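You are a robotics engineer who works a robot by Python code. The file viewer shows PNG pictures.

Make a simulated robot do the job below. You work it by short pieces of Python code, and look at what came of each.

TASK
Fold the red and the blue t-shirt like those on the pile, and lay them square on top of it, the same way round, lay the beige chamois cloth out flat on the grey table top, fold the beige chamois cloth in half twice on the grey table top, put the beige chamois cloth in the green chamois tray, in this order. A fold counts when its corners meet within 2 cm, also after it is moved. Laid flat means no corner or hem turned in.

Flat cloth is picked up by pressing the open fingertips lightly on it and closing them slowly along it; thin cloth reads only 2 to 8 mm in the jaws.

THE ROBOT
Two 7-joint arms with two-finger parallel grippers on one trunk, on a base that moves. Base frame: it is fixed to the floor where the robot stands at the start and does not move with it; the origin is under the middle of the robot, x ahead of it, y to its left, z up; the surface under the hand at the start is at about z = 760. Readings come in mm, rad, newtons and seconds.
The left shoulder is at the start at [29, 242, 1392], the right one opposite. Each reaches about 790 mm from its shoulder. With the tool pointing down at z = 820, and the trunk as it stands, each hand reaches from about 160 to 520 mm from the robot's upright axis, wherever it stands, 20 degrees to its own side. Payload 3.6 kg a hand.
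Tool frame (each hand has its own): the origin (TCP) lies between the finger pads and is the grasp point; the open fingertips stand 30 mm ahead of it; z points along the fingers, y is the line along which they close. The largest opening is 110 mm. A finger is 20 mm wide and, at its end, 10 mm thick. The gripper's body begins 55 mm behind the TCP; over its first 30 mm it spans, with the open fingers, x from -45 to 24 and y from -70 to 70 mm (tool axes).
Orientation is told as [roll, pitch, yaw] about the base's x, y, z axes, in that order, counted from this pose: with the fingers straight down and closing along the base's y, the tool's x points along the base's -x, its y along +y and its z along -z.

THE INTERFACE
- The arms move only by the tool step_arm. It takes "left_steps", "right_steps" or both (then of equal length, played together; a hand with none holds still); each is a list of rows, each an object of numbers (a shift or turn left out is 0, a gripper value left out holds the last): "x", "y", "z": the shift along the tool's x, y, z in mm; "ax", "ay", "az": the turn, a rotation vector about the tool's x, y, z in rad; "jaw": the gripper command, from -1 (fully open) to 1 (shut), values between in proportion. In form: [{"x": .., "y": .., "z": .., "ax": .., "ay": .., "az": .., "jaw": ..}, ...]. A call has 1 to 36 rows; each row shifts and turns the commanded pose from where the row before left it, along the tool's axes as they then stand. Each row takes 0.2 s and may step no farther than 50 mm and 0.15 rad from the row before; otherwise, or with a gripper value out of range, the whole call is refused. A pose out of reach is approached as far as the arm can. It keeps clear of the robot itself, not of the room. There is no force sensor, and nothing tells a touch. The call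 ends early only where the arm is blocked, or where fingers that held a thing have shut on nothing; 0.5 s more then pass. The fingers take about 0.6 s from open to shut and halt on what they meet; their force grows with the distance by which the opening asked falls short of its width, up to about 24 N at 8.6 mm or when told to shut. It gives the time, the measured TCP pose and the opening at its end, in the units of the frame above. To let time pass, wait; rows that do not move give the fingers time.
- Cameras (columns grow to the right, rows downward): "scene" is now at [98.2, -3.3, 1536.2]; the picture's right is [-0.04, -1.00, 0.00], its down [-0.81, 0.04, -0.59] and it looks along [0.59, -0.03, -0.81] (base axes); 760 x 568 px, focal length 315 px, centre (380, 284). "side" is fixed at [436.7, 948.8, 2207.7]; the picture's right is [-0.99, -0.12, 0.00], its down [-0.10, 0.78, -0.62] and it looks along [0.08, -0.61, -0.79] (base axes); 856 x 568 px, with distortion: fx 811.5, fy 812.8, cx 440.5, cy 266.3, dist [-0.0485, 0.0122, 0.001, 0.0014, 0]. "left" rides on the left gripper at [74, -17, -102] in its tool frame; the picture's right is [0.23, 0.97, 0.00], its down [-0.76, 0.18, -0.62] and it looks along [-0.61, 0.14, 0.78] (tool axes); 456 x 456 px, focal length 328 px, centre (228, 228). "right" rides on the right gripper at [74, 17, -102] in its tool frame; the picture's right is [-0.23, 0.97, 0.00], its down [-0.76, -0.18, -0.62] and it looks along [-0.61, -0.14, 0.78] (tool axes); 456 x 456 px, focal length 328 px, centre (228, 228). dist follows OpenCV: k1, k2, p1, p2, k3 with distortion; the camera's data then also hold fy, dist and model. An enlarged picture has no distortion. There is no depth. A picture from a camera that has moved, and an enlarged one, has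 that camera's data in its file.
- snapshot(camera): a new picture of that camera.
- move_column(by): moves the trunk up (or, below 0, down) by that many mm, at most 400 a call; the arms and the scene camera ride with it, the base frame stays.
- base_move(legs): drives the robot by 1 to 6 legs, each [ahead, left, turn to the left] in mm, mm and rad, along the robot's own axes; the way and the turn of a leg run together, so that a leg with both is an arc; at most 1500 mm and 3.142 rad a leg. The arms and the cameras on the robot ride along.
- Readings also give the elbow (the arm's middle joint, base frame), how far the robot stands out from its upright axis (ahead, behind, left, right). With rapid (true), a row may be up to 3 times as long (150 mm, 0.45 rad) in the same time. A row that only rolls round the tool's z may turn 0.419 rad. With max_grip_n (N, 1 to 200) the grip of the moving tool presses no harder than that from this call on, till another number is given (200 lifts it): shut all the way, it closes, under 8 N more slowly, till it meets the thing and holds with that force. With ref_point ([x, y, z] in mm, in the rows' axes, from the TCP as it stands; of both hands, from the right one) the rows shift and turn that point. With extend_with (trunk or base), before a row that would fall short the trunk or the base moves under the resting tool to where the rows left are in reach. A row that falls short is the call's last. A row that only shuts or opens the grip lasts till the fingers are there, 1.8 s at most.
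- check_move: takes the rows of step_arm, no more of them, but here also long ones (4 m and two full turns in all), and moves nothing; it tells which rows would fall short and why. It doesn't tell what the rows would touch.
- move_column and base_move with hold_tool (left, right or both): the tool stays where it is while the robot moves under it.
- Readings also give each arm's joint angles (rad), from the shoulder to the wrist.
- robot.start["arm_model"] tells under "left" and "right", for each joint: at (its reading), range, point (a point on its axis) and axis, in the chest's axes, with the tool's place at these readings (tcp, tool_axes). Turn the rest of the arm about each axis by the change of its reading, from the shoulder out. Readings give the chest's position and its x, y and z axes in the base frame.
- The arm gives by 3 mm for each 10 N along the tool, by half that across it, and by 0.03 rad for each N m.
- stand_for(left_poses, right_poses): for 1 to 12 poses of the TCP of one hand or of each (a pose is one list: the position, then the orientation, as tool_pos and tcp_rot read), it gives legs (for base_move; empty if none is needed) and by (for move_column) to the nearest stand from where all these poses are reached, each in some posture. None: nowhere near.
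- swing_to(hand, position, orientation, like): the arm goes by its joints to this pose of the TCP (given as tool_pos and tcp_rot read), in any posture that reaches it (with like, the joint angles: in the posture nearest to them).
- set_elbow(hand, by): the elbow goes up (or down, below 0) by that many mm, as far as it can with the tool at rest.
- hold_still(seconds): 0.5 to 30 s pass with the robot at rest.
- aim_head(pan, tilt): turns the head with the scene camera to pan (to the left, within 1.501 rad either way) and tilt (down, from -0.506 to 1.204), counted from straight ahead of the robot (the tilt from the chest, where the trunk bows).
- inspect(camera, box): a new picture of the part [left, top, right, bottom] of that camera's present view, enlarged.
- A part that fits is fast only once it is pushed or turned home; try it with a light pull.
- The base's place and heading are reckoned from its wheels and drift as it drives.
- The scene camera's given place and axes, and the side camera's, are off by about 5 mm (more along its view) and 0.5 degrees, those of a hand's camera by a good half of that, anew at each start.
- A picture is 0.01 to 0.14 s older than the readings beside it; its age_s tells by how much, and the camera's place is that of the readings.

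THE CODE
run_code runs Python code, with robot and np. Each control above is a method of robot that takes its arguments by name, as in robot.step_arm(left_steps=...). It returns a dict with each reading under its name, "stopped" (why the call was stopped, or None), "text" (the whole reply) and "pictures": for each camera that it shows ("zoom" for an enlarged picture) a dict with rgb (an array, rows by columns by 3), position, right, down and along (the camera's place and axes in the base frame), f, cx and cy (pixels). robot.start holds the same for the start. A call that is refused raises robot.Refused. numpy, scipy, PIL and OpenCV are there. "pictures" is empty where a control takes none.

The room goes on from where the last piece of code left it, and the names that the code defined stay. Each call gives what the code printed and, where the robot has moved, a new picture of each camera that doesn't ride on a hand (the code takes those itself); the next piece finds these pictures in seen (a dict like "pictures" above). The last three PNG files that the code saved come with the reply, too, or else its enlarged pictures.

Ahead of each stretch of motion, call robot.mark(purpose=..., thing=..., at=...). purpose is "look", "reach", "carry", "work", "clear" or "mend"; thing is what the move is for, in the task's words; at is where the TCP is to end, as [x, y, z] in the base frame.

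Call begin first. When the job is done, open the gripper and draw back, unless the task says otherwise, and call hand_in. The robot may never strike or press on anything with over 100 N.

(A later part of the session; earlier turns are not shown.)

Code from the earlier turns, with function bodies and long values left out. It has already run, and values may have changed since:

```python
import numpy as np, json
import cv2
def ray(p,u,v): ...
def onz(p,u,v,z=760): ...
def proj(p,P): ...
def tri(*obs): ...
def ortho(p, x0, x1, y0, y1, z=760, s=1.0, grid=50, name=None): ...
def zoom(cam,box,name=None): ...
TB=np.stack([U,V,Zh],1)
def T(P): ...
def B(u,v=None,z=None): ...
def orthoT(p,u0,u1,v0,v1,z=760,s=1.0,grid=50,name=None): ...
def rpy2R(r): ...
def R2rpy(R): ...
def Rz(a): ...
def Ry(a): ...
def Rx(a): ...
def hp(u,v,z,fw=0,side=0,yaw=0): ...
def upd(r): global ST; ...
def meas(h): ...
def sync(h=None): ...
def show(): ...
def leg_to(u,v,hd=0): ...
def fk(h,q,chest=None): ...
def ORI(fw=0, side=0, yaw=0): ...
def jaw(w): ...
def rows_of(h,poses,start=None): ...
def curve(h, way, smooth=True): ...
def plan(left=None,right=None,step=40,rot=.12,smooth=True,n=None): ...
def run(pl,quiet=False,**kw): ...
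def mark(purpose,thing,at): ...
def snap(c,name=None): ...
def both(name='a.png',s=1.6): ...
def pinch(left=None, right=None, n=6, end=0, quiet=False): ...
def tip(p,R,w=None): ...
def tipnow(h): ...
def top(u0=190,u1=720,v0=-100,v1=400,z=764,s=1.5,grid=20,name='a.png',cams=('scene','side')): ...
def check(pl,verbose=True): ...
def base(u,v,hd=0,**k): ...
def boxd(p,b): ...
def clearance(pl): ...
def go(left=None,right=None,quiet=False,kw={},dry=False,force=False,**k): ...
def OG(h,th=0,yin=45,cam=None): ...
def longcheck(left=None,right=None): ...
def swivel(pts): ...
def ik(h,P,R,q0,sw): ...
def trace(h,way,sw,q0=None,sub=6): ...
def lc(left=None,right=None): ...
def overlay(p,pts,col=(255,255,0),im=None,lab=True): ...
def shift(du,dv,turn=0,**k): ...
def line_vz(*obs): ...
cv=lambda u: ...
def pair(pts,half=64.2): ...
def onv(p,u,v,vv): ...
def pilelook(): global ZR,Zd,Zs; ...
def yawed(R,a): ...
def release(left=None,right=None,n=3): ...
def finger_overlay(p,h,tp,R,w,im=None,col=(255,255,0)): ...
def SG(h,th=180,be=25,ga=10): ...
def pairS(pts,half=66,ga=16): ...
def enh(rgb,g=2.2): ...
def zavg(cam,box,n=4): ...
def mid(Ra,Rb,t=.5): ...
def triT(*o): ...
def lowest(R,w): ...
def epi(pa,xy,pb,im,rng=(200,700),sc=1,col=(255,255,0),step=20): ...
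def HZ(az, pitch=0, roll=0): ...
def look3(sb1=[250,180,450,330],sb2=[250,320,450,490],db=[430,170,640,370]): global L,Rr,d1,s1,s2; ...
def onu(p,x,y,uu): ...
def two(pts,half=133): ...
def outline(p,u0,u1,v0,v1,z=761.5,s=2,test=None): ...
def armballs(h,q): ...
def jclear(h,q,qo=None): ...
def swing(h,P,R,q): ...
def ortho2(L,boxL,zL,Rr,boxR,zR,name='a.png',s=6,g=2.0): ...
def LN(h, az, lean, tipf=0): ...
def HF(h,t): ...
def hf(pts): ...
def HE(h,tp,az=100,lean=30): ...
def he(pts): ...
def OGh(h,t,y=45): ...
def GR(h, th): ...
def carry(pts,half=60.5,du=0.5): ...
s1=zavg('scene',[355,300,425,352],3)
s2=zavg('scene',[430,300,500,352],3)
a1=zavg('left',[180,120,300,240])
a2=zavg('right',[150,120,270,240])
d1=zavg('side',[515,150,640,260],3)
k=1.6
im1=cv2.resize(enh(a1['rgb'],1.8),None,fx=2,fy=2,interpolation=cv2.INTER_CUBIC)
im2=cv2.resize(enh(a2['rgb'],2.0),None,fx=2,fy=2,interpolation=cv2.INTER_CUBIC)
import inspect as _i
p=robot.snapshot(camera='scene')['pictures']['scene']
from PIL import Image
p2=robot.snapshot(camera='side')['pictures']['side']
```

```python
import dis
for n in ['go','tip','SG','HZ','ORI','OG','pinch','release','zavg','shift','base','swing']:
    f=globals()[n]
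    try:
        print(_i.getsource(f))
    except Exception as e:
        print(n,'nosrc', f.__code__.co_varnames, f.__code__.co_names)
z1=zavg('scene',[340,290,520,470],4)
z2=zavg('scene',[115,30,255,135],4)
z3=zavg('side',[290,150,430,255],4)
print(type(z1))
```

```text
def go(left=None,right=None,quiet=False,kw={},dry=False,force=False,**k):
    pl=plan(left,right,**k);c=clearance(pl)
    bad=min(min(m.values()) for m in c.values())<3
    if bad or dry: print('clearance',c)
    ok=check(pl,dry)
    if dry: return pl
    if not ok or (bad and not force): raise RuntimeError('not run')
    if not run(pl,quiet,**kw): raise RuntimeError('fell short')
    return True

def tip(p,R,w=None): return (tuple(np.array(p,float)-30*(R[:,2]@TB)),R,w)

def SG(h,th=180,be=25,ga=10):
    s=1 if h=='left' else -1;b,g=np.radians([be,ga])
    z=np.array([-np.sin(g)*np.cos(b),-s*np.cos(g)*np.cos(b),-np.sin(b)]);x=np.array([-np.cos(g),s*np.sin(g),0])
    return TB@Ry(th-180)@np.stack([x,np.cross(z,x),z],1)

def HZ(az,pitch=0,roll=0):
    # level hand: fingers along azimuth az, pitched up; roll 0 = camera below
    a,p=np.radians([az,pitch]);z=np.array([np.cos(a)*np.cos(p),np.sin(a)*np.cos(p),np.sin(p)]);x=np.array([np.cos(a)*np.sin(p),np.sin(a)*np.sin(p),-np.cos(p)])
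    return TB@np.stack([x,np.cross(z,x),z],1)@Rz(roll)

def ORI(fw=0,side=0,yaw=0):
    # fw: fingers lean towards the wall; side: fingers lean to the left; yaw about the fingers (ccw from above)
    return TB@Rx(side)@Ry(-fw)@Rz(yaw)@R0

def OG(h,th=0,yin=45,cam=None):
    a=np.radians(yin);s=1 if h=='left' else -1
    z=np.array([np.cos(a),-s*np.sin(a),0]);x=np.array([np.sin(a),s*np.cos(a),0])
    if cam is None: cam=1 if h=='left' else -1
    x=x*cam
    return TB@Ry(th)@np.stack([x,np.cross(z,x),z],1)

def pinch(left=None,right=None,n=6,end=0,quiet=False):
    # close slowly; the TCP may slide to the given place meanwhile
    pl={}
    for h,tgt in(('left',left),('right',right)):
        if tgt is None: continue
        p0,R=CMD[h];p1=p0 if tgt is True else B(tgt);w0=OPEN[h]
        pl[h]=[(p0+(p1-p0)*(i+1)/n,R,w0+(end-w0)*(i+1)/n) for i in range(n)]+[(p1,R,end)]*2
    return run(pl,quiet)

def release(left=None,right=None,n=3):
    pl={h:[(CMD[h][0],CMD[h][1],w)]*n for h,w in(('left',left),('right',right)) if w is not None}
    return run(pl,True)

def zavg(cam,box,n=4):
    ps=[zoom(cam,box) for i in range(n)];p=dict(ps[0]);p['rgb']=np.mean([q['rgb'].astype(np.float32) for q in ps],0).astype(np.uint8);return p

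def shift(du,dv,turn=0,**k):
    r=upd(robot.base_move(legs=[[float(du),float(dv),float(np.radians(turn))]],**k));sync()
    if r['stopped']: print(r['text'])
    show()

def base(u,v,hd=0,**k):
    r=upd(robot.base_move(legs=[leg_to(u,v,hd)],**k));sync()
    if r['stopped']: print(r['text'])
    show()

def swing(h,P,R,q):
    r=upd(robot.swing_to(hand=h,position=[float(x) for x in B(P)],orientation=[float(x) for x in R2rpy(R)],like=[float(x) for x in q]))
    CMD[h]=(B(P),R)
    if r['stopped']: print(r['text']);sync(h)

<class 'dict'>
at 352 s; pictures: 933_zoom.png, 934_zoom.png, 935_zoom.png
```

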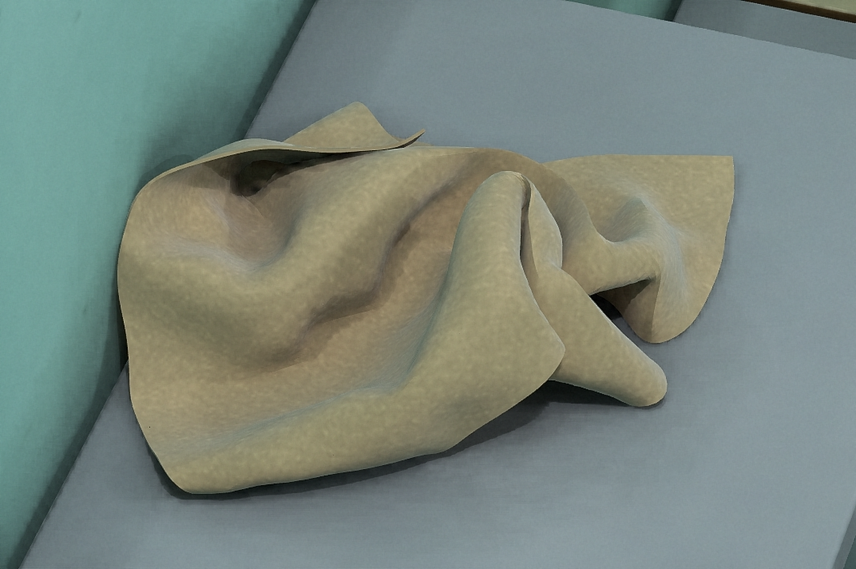

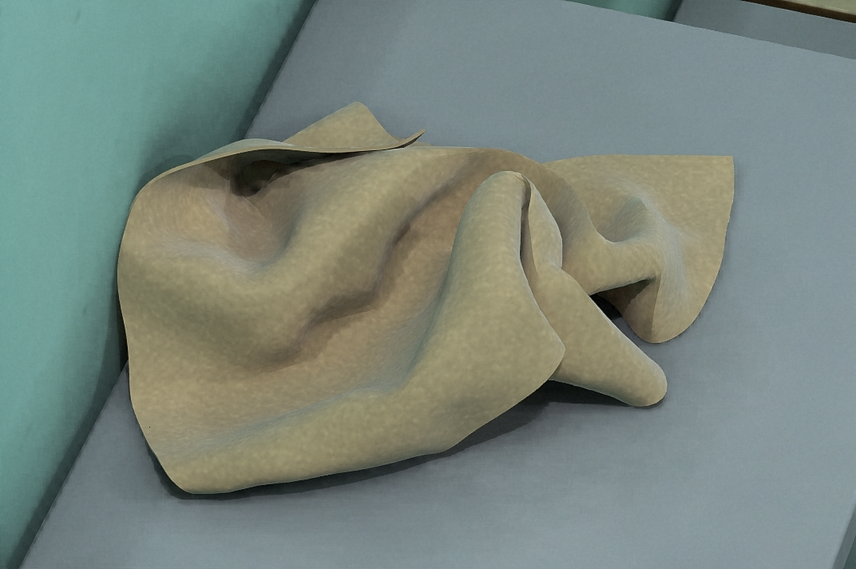

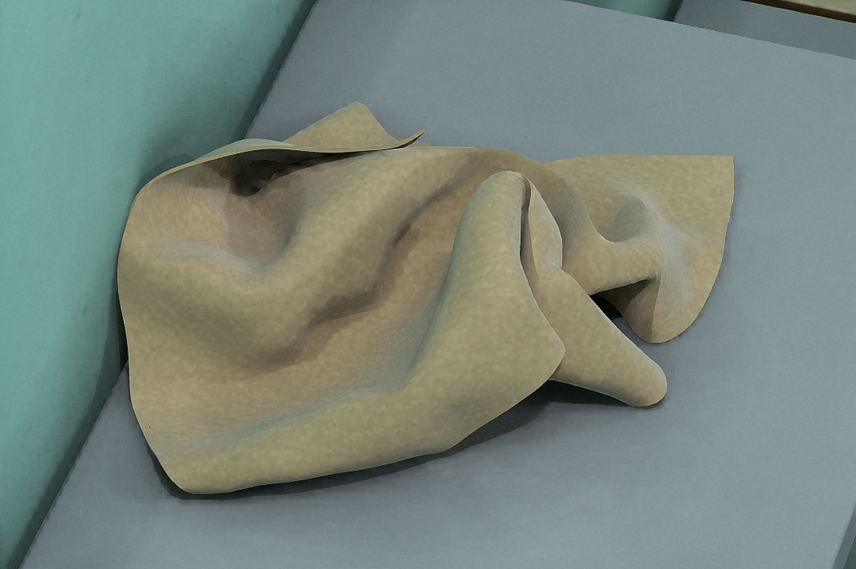

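```python
Image.fromarray(z1['rgb']).save('a.png');Image.fromarray(z2['rgb']).save('b.png')
```

```text
at 352 s; pictures: a.png, b.png
```

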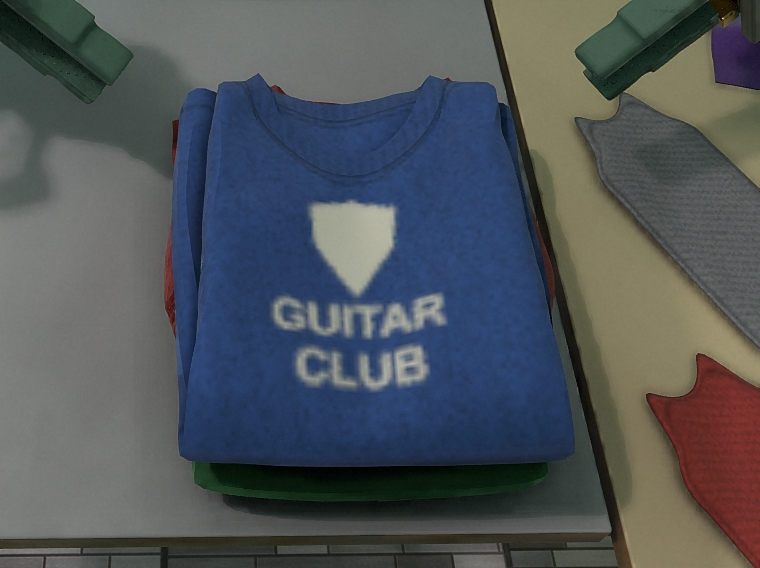

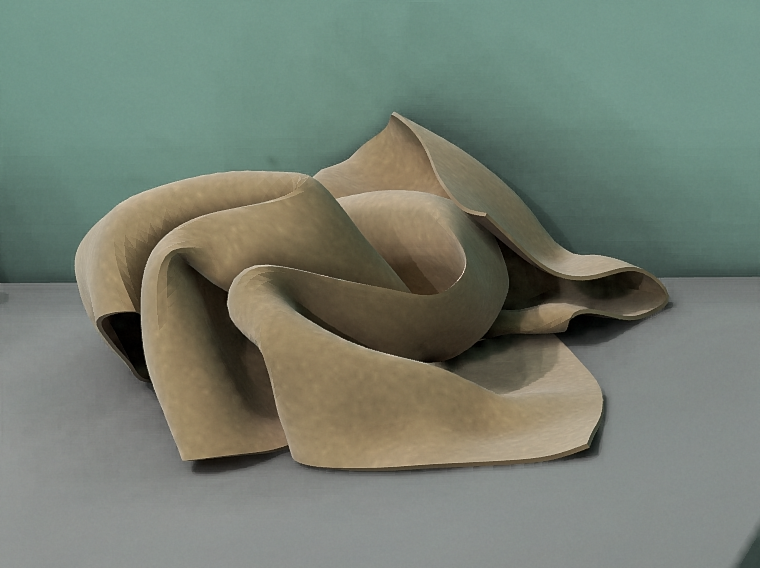

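```python
L=zavg('left',[0,0,456,456],4);Rr=zavg('right',[0,0,456,456],4)
print(L['rgb'].shape,T(L['position']),T(Rr['position']))
Image.fromarray(cv2.resize(enh(L['rgb'],1.4),None,fx=2,fy=2,interpolation=cv2.INTER_CUBIC)).save('a.png')
sA=zavg('scene',[350,305,440,372],6)
Image.fromarray(enh(sA['rgb'],1.9)).save('b.png')
dA=zavg('side',[510,150,650,260],6)
Image.fromarray(enh(dA['rgb'],1.7)).save('c.png')
show()
```

```text
(456, 456, 3) [390.3 -48.2 948.3] [ 389.5 -566.9  948.6]
left tcp [ 417.6 -153.5  882.7] cmd [ 417.1 -152.6  882.4] open 24.5 elbow [ 236.4  121.  1003.9] q [1.103, 0.482, -1.031, 1.185, 2.601, -1.813, 0.569]
right tcp [ 416.5 -461.6  882. ] cmd [ 416.1 -460.4  882.4] open 24.1 elbow [ 209.6 -658.9 1004.2] q [1.009, 0.66, -0.815, 1.124, 2.758, -2.171, 0.614]
t 351.7 stopped None base [ -78.1 -244.1] 0.57 chest [ -20.3 -245.3 1165.5]
at 352 s; pictures: a.png, b.png, c.png
```

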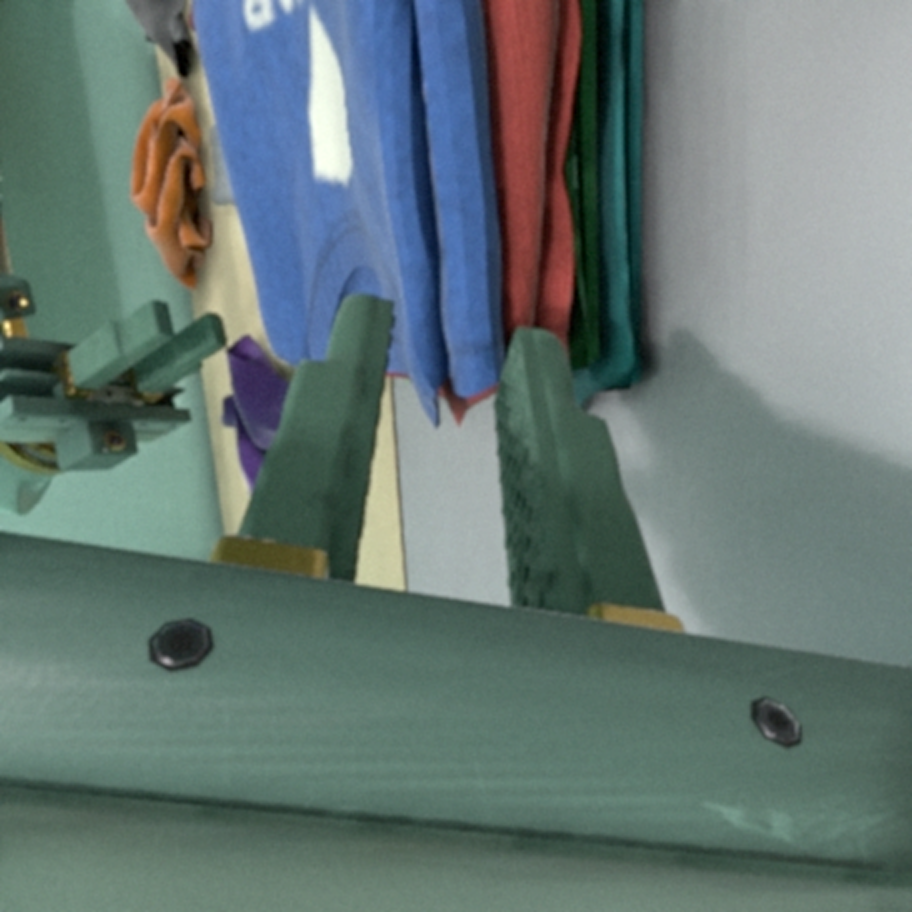

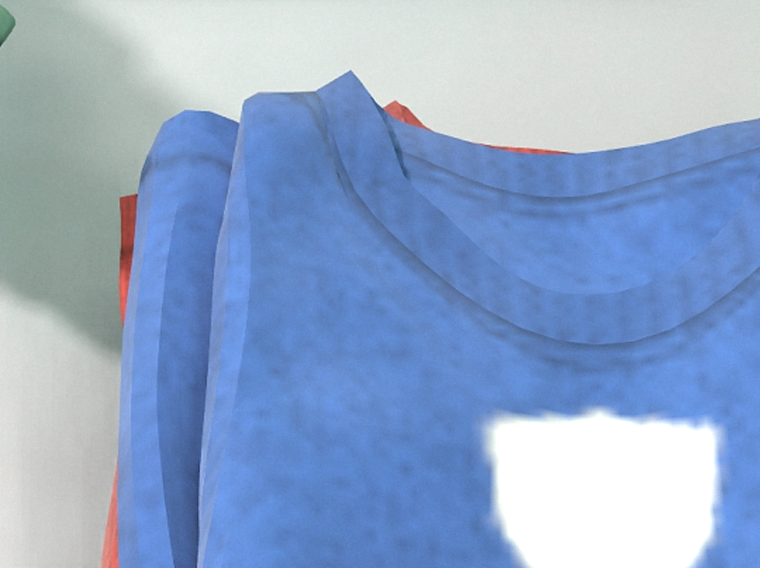

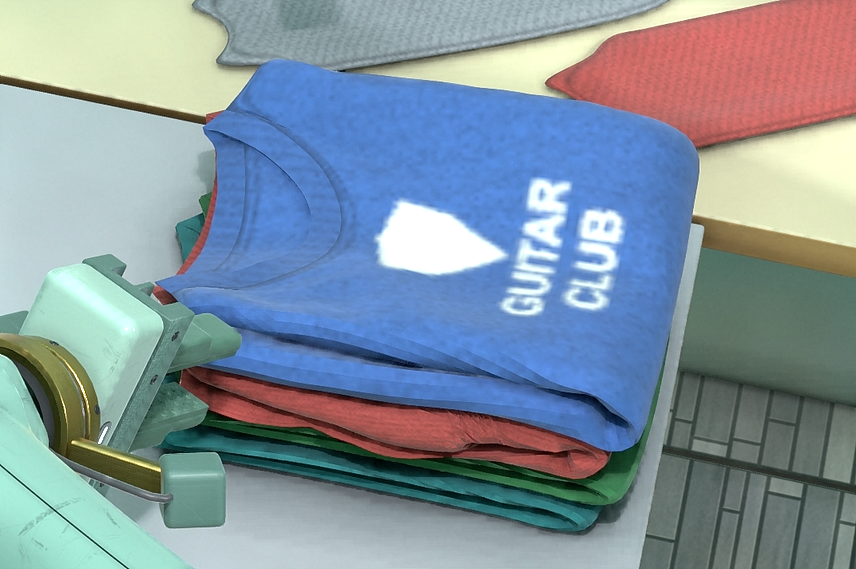

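```python
print('collar tip',triT((sA,351,71),(L,436/2,427/2)))
print('shield TL',triT((sA,488,418),(L,348/2,182/2)))
Lz=zavg('left',[130,40,290,230],6)
im=enh(Lz['rgb'],1.5).copy();print(im.shape)
# epipolar candidates for points on the ridge
for (x,y),col in (((249,200),(255,255,0)),((240,350),(255,0,255)),((290,250),(0,255,0)),((226,200),(255,0,0))):
    for z in range(830,861,5):
        P=T(onz(sA,x,y,z)) if True else None
        q=proj(Lz,B(P))[0]
        cv2.circle(im,(int(q[0]),int(q[1])),1,col,-1)
        if z%10==0: cv2.putText(im,str(z-800),(int(q[0])-6,int(q[1])-4),0,.3,col,1)
    print((x,y),T(onz(sA,x,y,843)))
Image.fromarray(cv2.resize(im,None,fx=2,fy=2,interpolation=cv2.INTER_CUBIC)).save('a.png')
```

```text
collar tip (array([ 443.6, -263.9,  823. ]), [1.0, 1.0])
shield TL (array([ 350. , -289.8,  840. ]), [1.8, 1.8])
(456, 456, 3)
(249, 200) [ 396.9 -241.3  843. ]
(240, 350) [ 361.2 -239.8  843. ]
(290, 250) [ 384.7 -249.9  843. ]
(226, 200) [ 396.8 -236.5  843. ]
at 352 s; pictures: a.png
```

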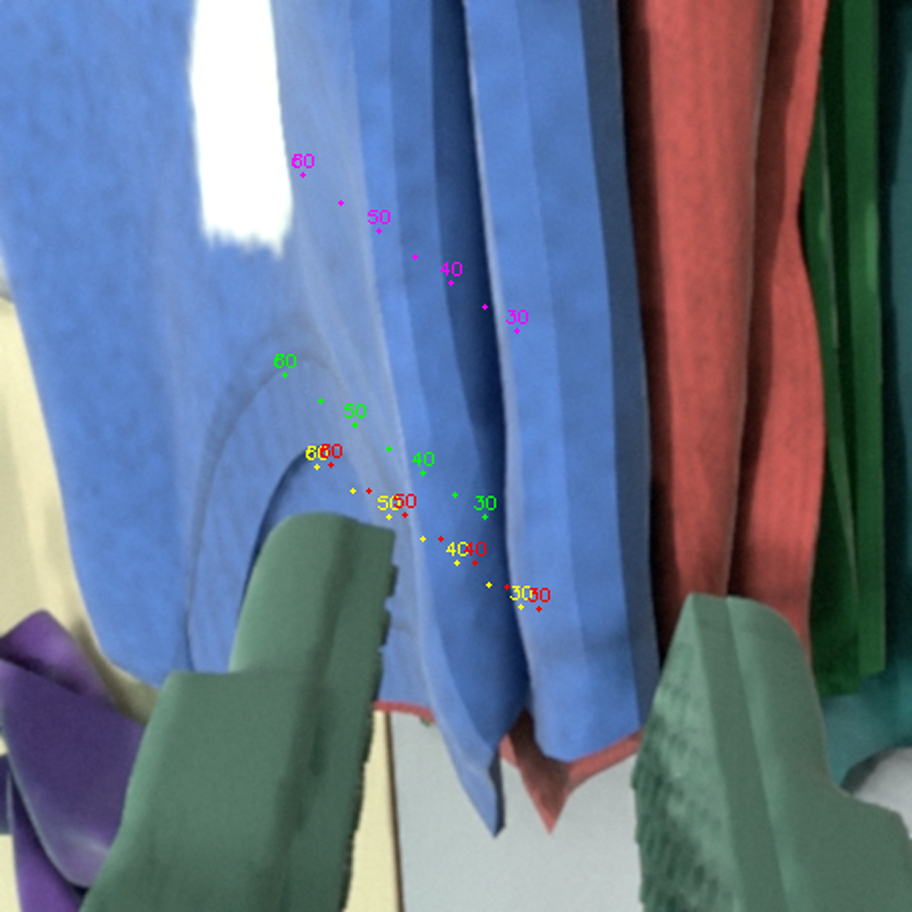

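```python
sB=zavg('scene',[315,285,395,345],4)
P,R=meas('left');tp=T(P+30*R[:,2]);print(tp)
im=finger_overlay(sB,'left',tp,R,24.5,enh(sB['rgb'],1.8).copy())
Image.fromarray(im).save('a.png')
R1=SG('left',180,62,15)
print(R1.T@TB)
print(lc(left=[tip((400,-230,885),R1),tip((398,-258,842),R1),tip((398,-245,845),R1)]))
```

```text
[ 405.5 -176.5  867.7]
[[-0.96592583  0.25881905  0.        ]
 [ 0.22852365  0.85286188 -0.46947156]
 [-0.12150818 -0.45347471 -0.88294759]]
every row is in reach
at 352 s; pictures: scene, side, a.png
```

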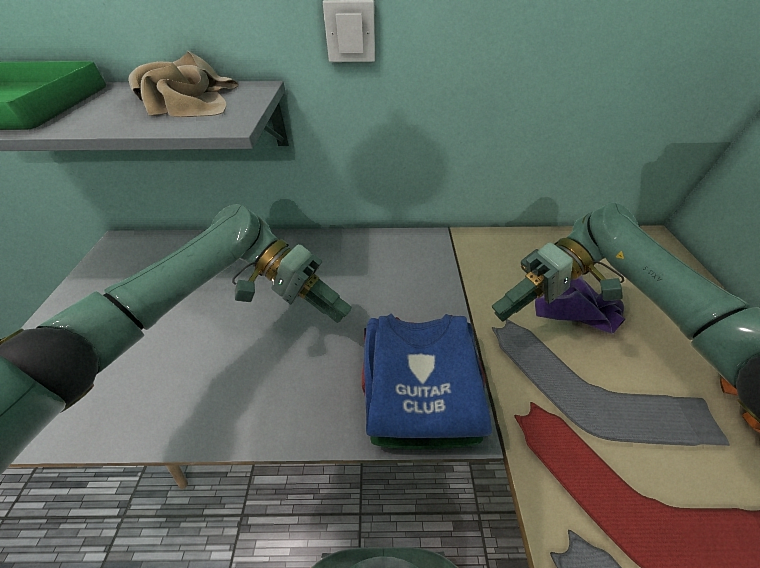

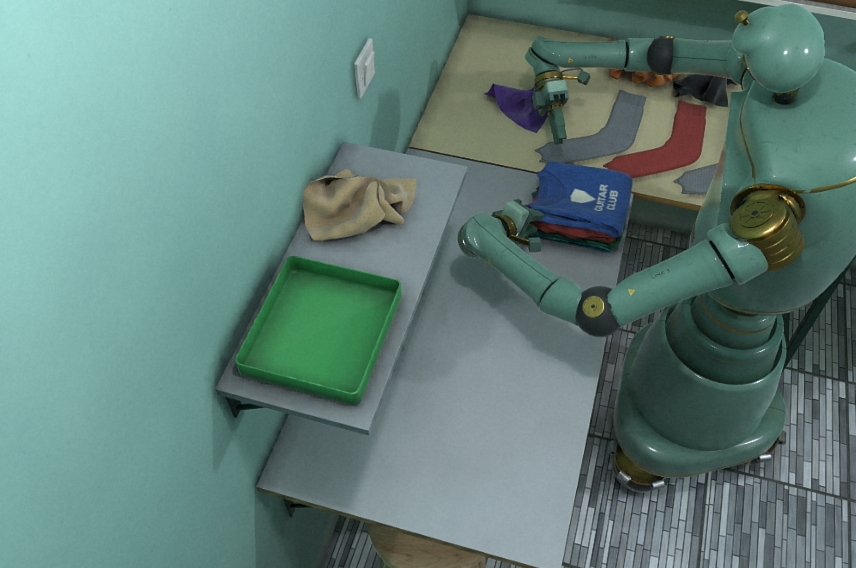

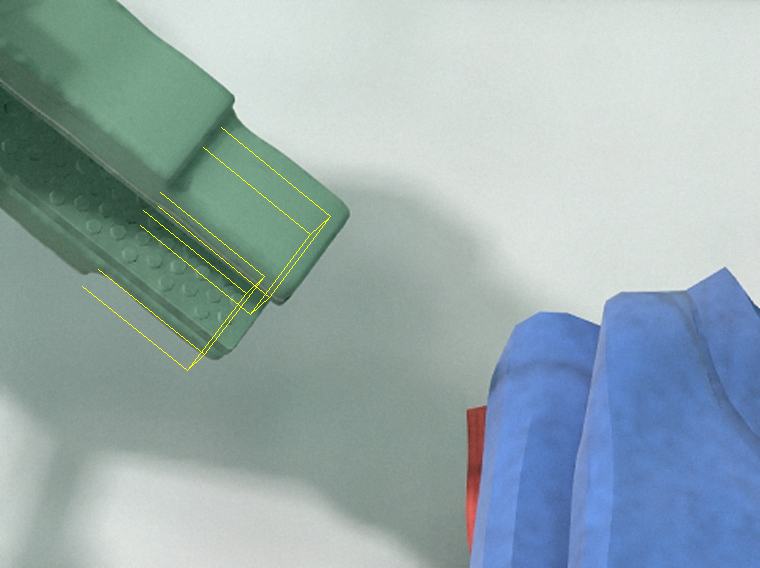

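```python
R1=SG('left',180,62,15)
s0=zavg('scene',[340,290,520,470],4)
mark('work','blue t-shirt',tip((398,-253,840),R1)[0])
go(left=[tip((402,-222,880),SG('left',180,48,21),8),tip((398,-260,862),R1,0),tip((398,-263,840),R1,0)],step=[25,20,10])
go(left=[tip((398,-254,840),R1,0)],n=3)
s1=zavg('scene',[340,290,520,470],4)
Image.fromarray(np.hstack([enh(s0['rgb'],1.7),enh(s1['rgb'],1.7)])).save('a.png')
L=snap('left');Image.fromarray(cv2.resize(enh(L['rgb'],1.4),None,fx=2,fy=2,interpolation=cv2.INTER_CUBIC)).save('b.png')
d1=zavg('side',[510,150,650,260],4);Image.fromarray(enh(d1['rgb'],1.7)).save('c.png')
```

```text
left tcp [ 401.8 -249.5  865.2] cmd [ 401.6 -249.4  866.5] open 0.0 elbow [ 269.1   79.3 1032.1] q [1.267, 0.351, -1.318, 1.522, 1.902, -1.51, 1.232]
right tcp [ 416.9 -461.6  882.5] cmd [ 416.1 -460.4  882.4] open 24.1 elbow [ 210.5 -658.9 1004.8] q [1.012, 0.656, -0.817, 1.119, 2.761, -2.175, 0.616]
t 354.1 stopped None base [ -78.1 -244.1] 0.57 chest [ -20.3 -245.2 1165.5]
left tcp [ 402.6 -240.9  865.6] cmd [ 401.6 -240.4  866.5] open 0.0 elbow [ 267.    87.3 1032. ] q [1.265, 0.375, -1.312, 1.536, 1.911, -1.511, 1.222]
right tcp [ 416.9 -461.7  882.4] cmd [ 416.1 -460.4  882.4] open 24.1 elbow [ 210.5 -658.9 1004.8] q [1.012, 0.656, -0.817, 1.119, 2.761, -2.175, 0.616]
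t 355.2 stopped None base [ -78.1 -244.1] 0.57 chest [ -20.3 -245.3 1165.5]
at 357 s; pictures: scene, side, a.png, b.png, c.png
```

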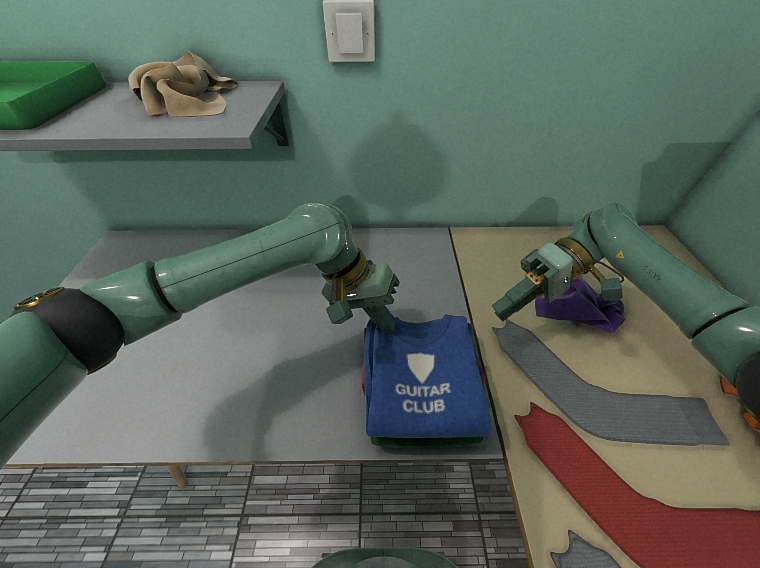

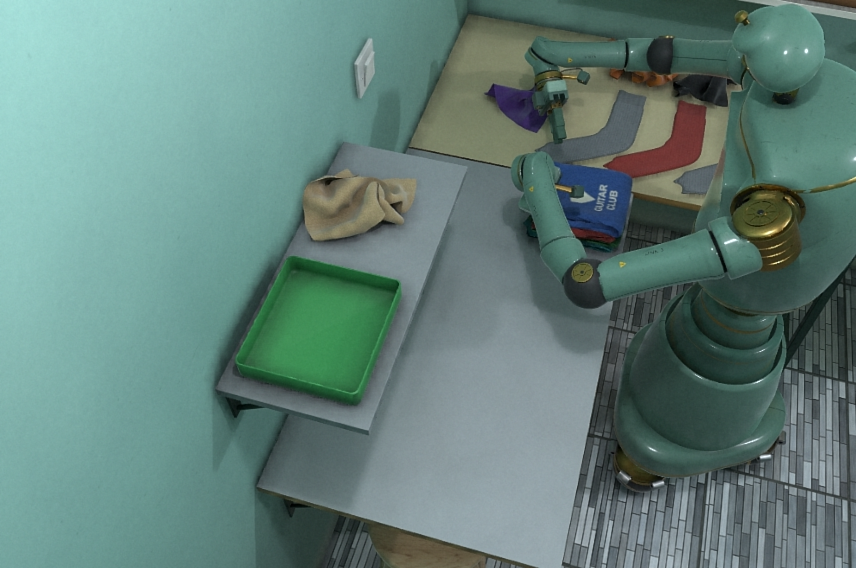

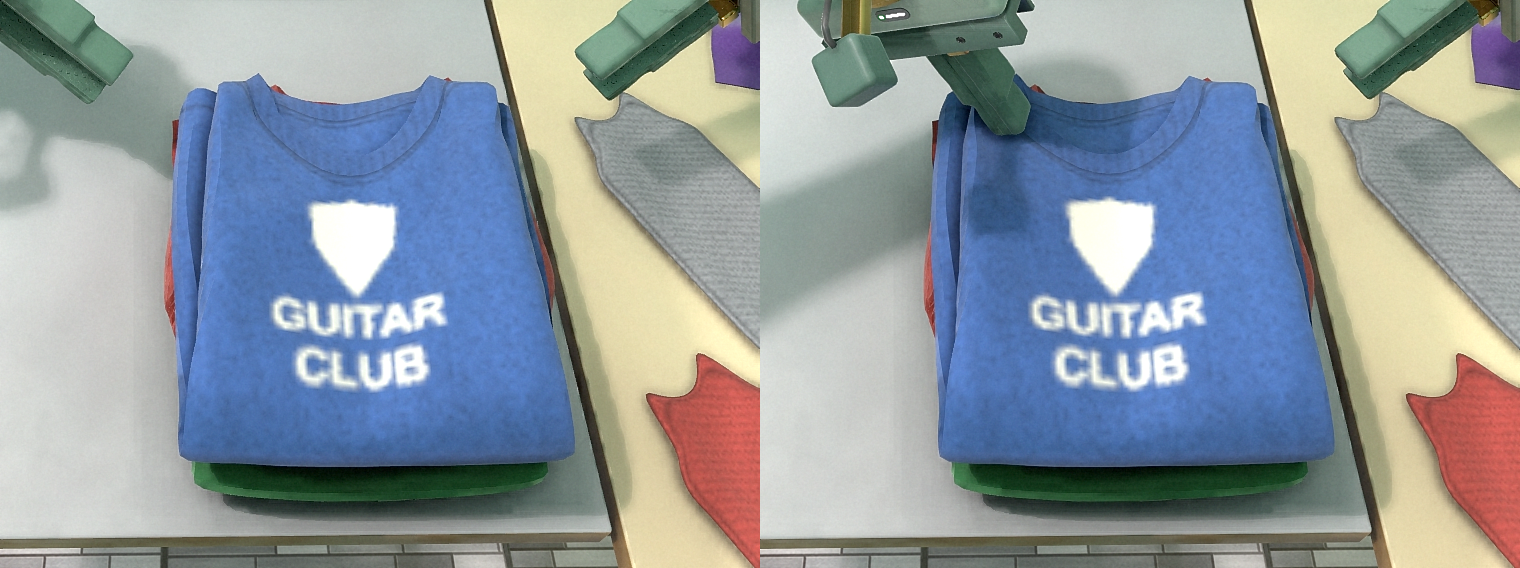

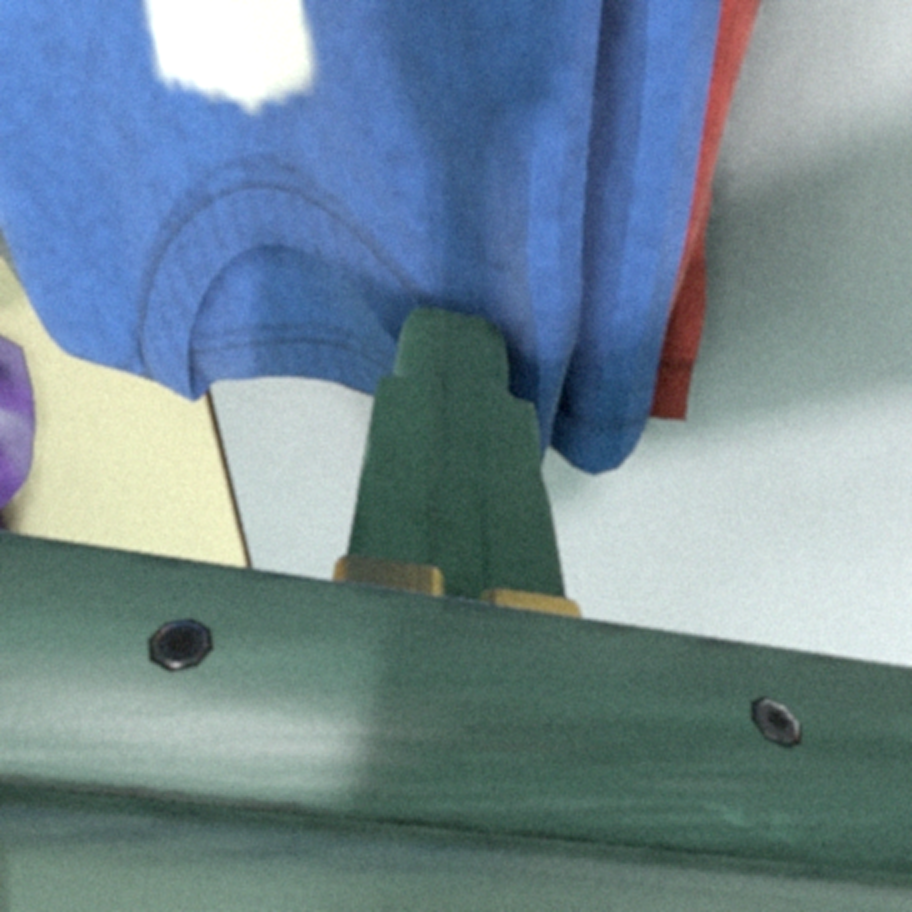

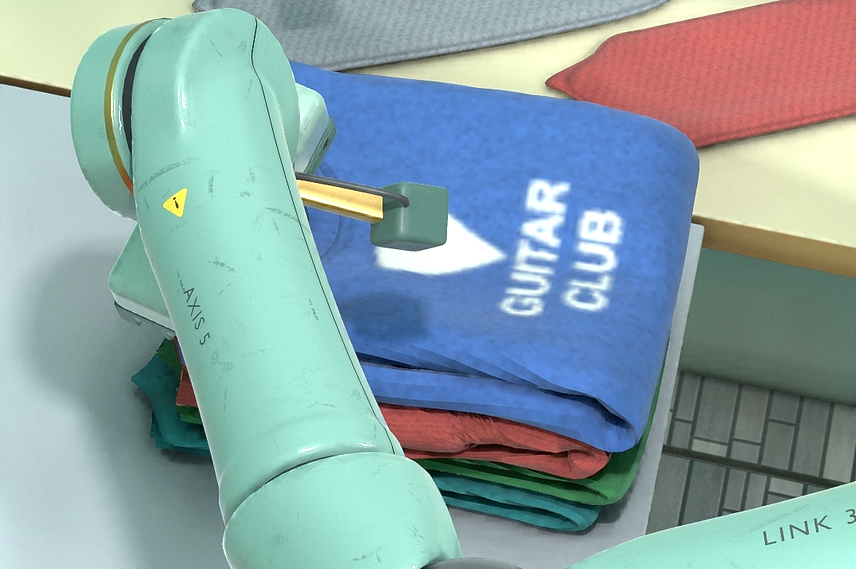

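```python
mark('work','blue t-shirt',tip((397,-247.5,839.5),R1)[0])
go(left=[tip((397,-247.5,839.5),R1,0)],n=3)
s2=zavg('scene',[340,290,520,470],4)
Image.fromarray(np.hstack([enh(s0['rgb'],1.7),enh(s2['rgb'],1.7)])).save('a.png')
L=snap('left');Image.fromarray(cv2.resize(enh(L['rgb'],1.4),None,fx=2,fy=2,interpolation=cv2.INTER_CUBIC)).save('b.png')
g0=cv2.cvtColor(enh(s0['rgb'],1.7),cv2.COLOR_RGB2GRAY);g2=cv2.cvtColor(enh(s2['rgb'],1.7),cv2.COLOR_RGB2GRAY)
Image.fromarray(cv2.resize(np.dstack([g0,g2,g2]),None,fx=1.6,fy=1.6,interpolation=cv2.INTER_CUBIC)).save('c.png')
```

```text
left tcp [ 400.8 -235.2  865.4] cmd [ 400.6 -233.9  866. ] open 0.0 elbow [ 264.8   92.9 1032.1] q [1.262, 0.393, -1.312, 1.553, 1.911, -1.511, 1.22]
right tcp [ 416.9 -461.7  882.5] cmd [ 416.1 -460.4  882.4] open 24.1 elbow [ 210.5 -658.9 1004.8] q [1.012, 0.656, -0.817, 1.119, 2.761, -2.175, 0.616]
t 357.6 stopped None base [ -78.1 -244.1] 0.57 chest [ -20.3 -245.3 1165.5]
at 359 s; pictures: scene, side, a.png, b.png, c.png
```

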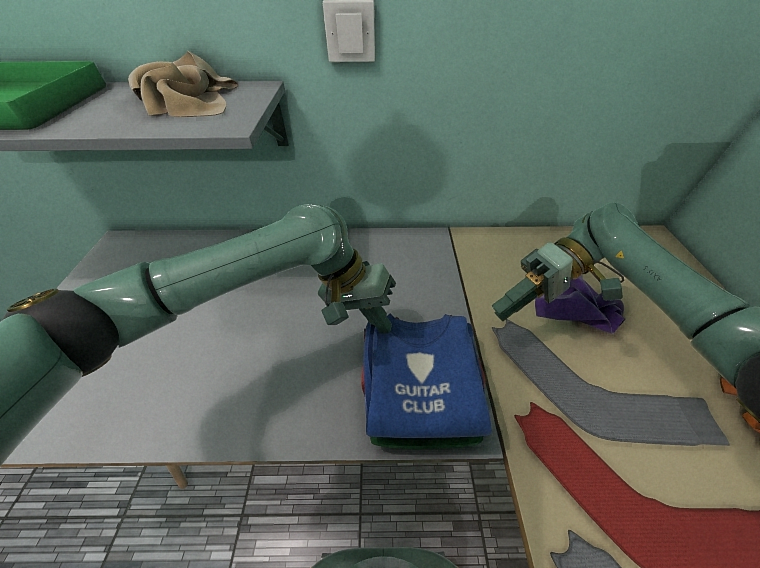

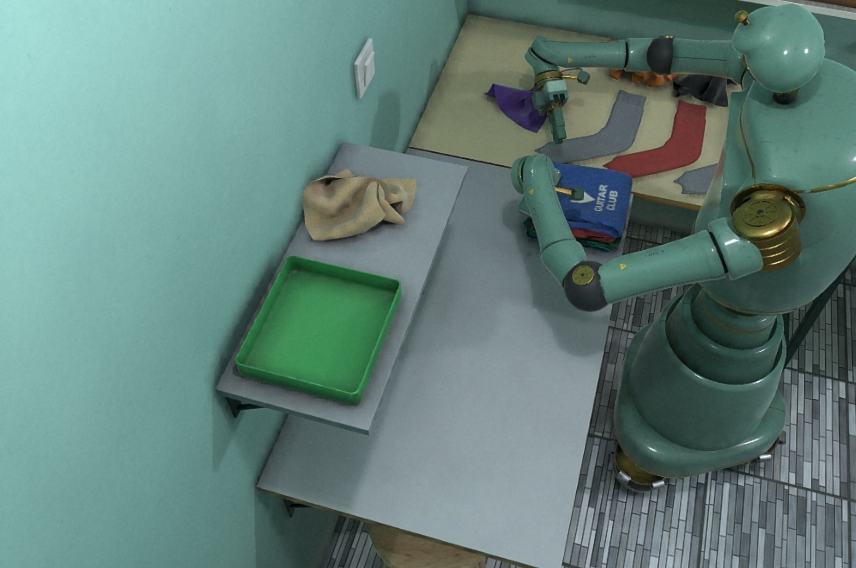

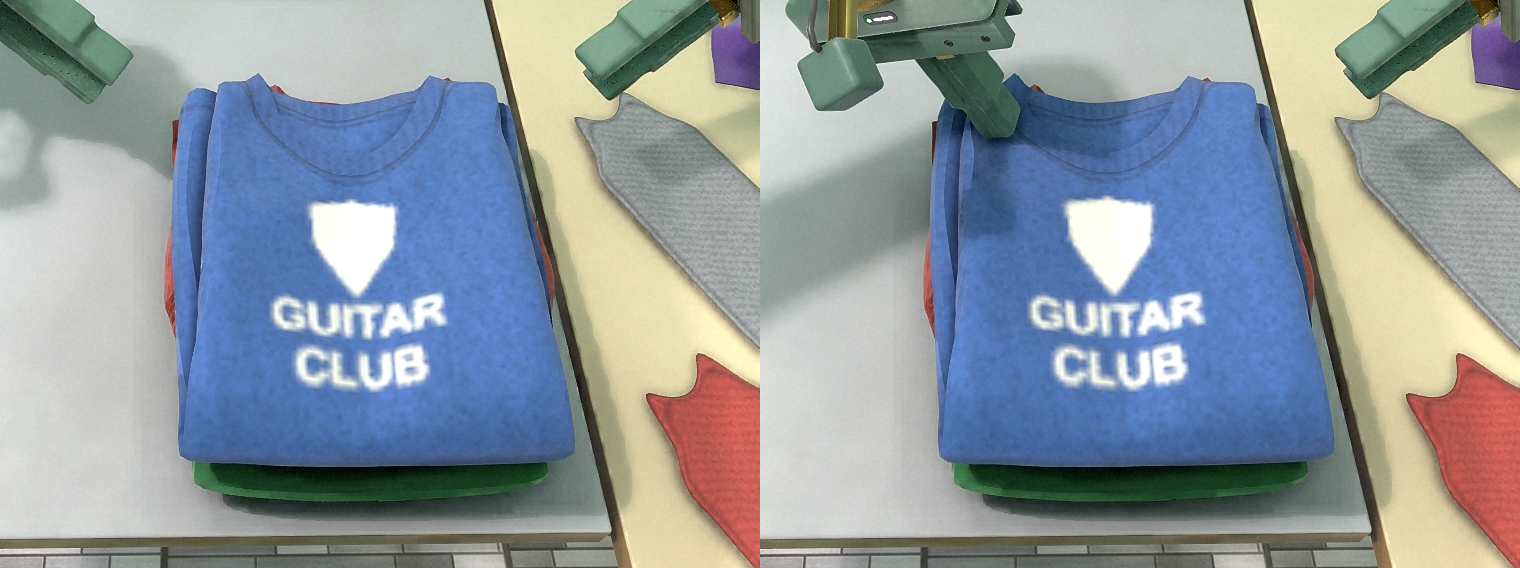

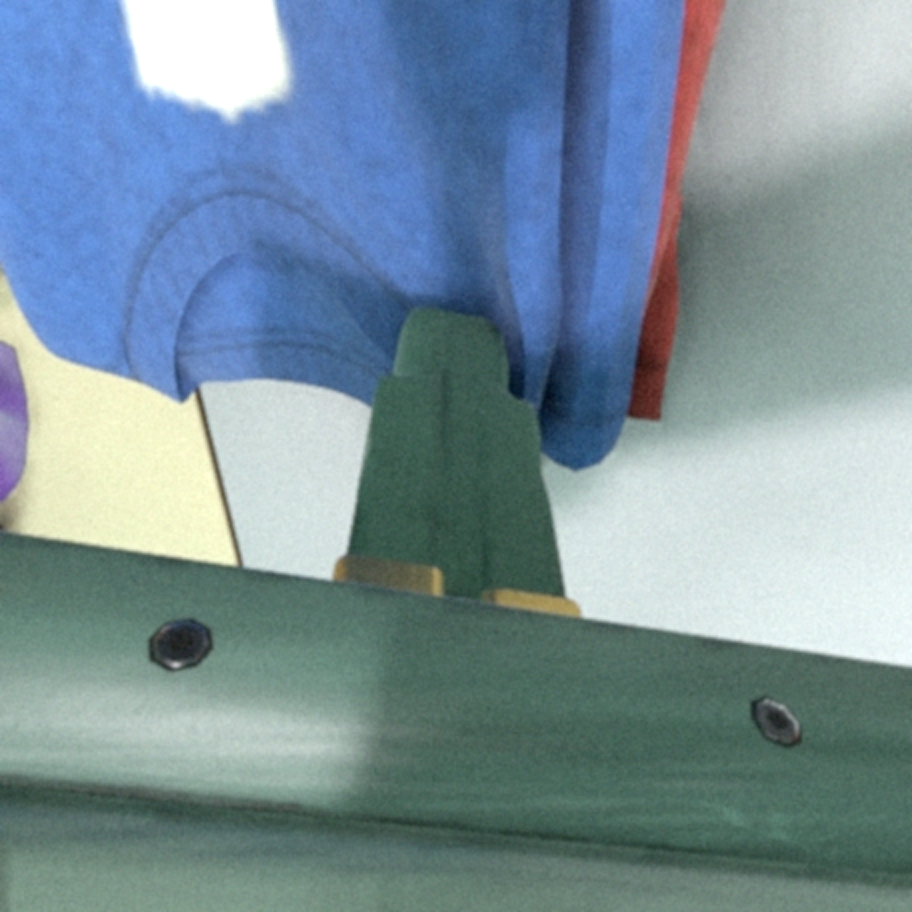

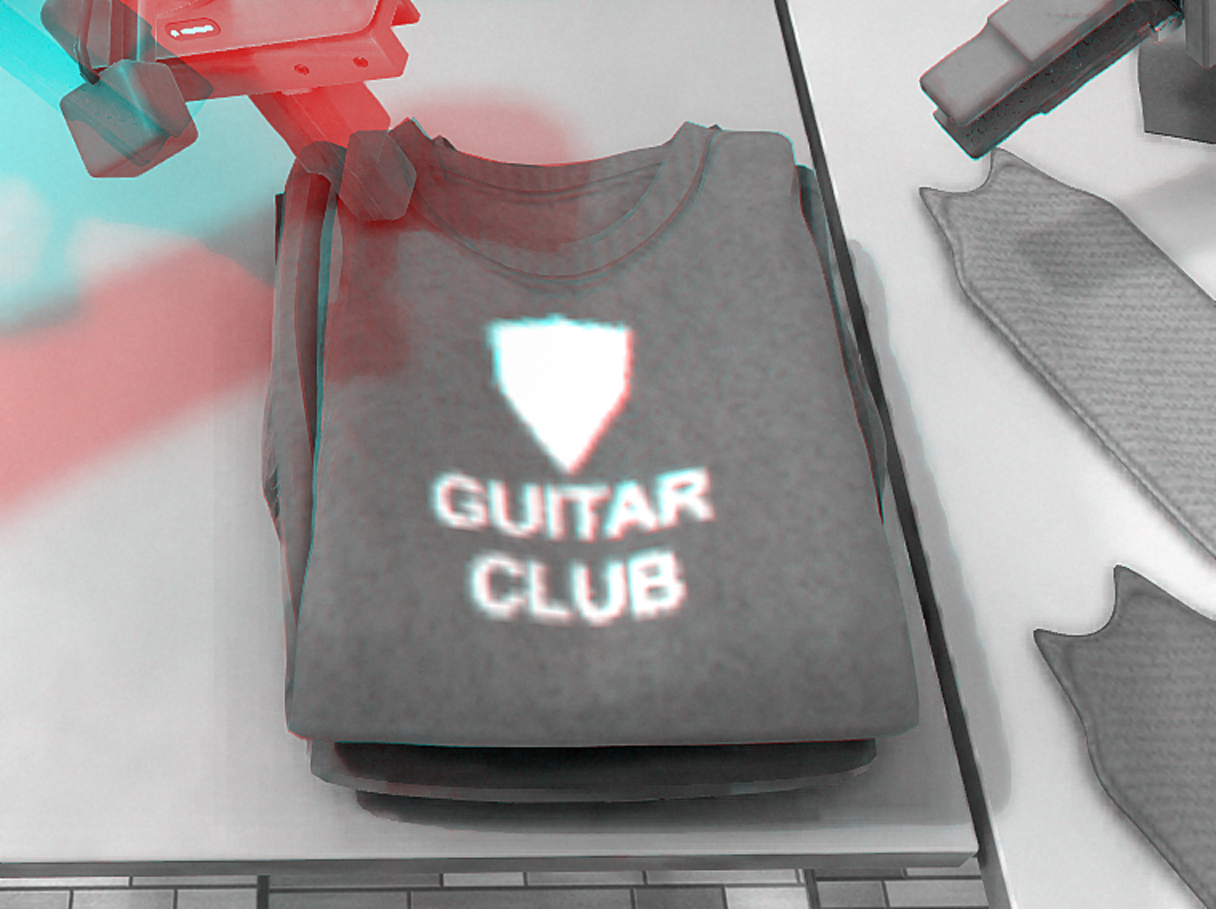

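```python
mark('work','blue t-shirt',tip((396.5,-242,838),R1)[0])
go(left=[tip((396.5,-242,838),R1,0)],n=3,quiet=True)
s3=zavg('scene',[340,290,520,470],3)
g2=cv2.cvtColor(enh(s3['rgb'],1.7),cv2.COLOR_RGB2GRAY)
Image.fromarray(cv2.resize(np.dstack([g0,g2,g2]),None,fx=1.6,fy=1.6,interpolation=cv2.INTER_CUBIC)).save('c.png')
L=snap('left');Image.fromarray(cv2.resize(enh(L['rgb'],1.4),None,fx=2,fy=2,interpolation=cv2.INTER_CUBIC)).save('b.png')
Image.fromarray(np.hstack([enh(s0['rgb'],1.7),enh(s3['rgb'],1.7)])).save('a.png')
```

```text
at 360 s; pictures: scene, side, c.png, b.png, a.png
```

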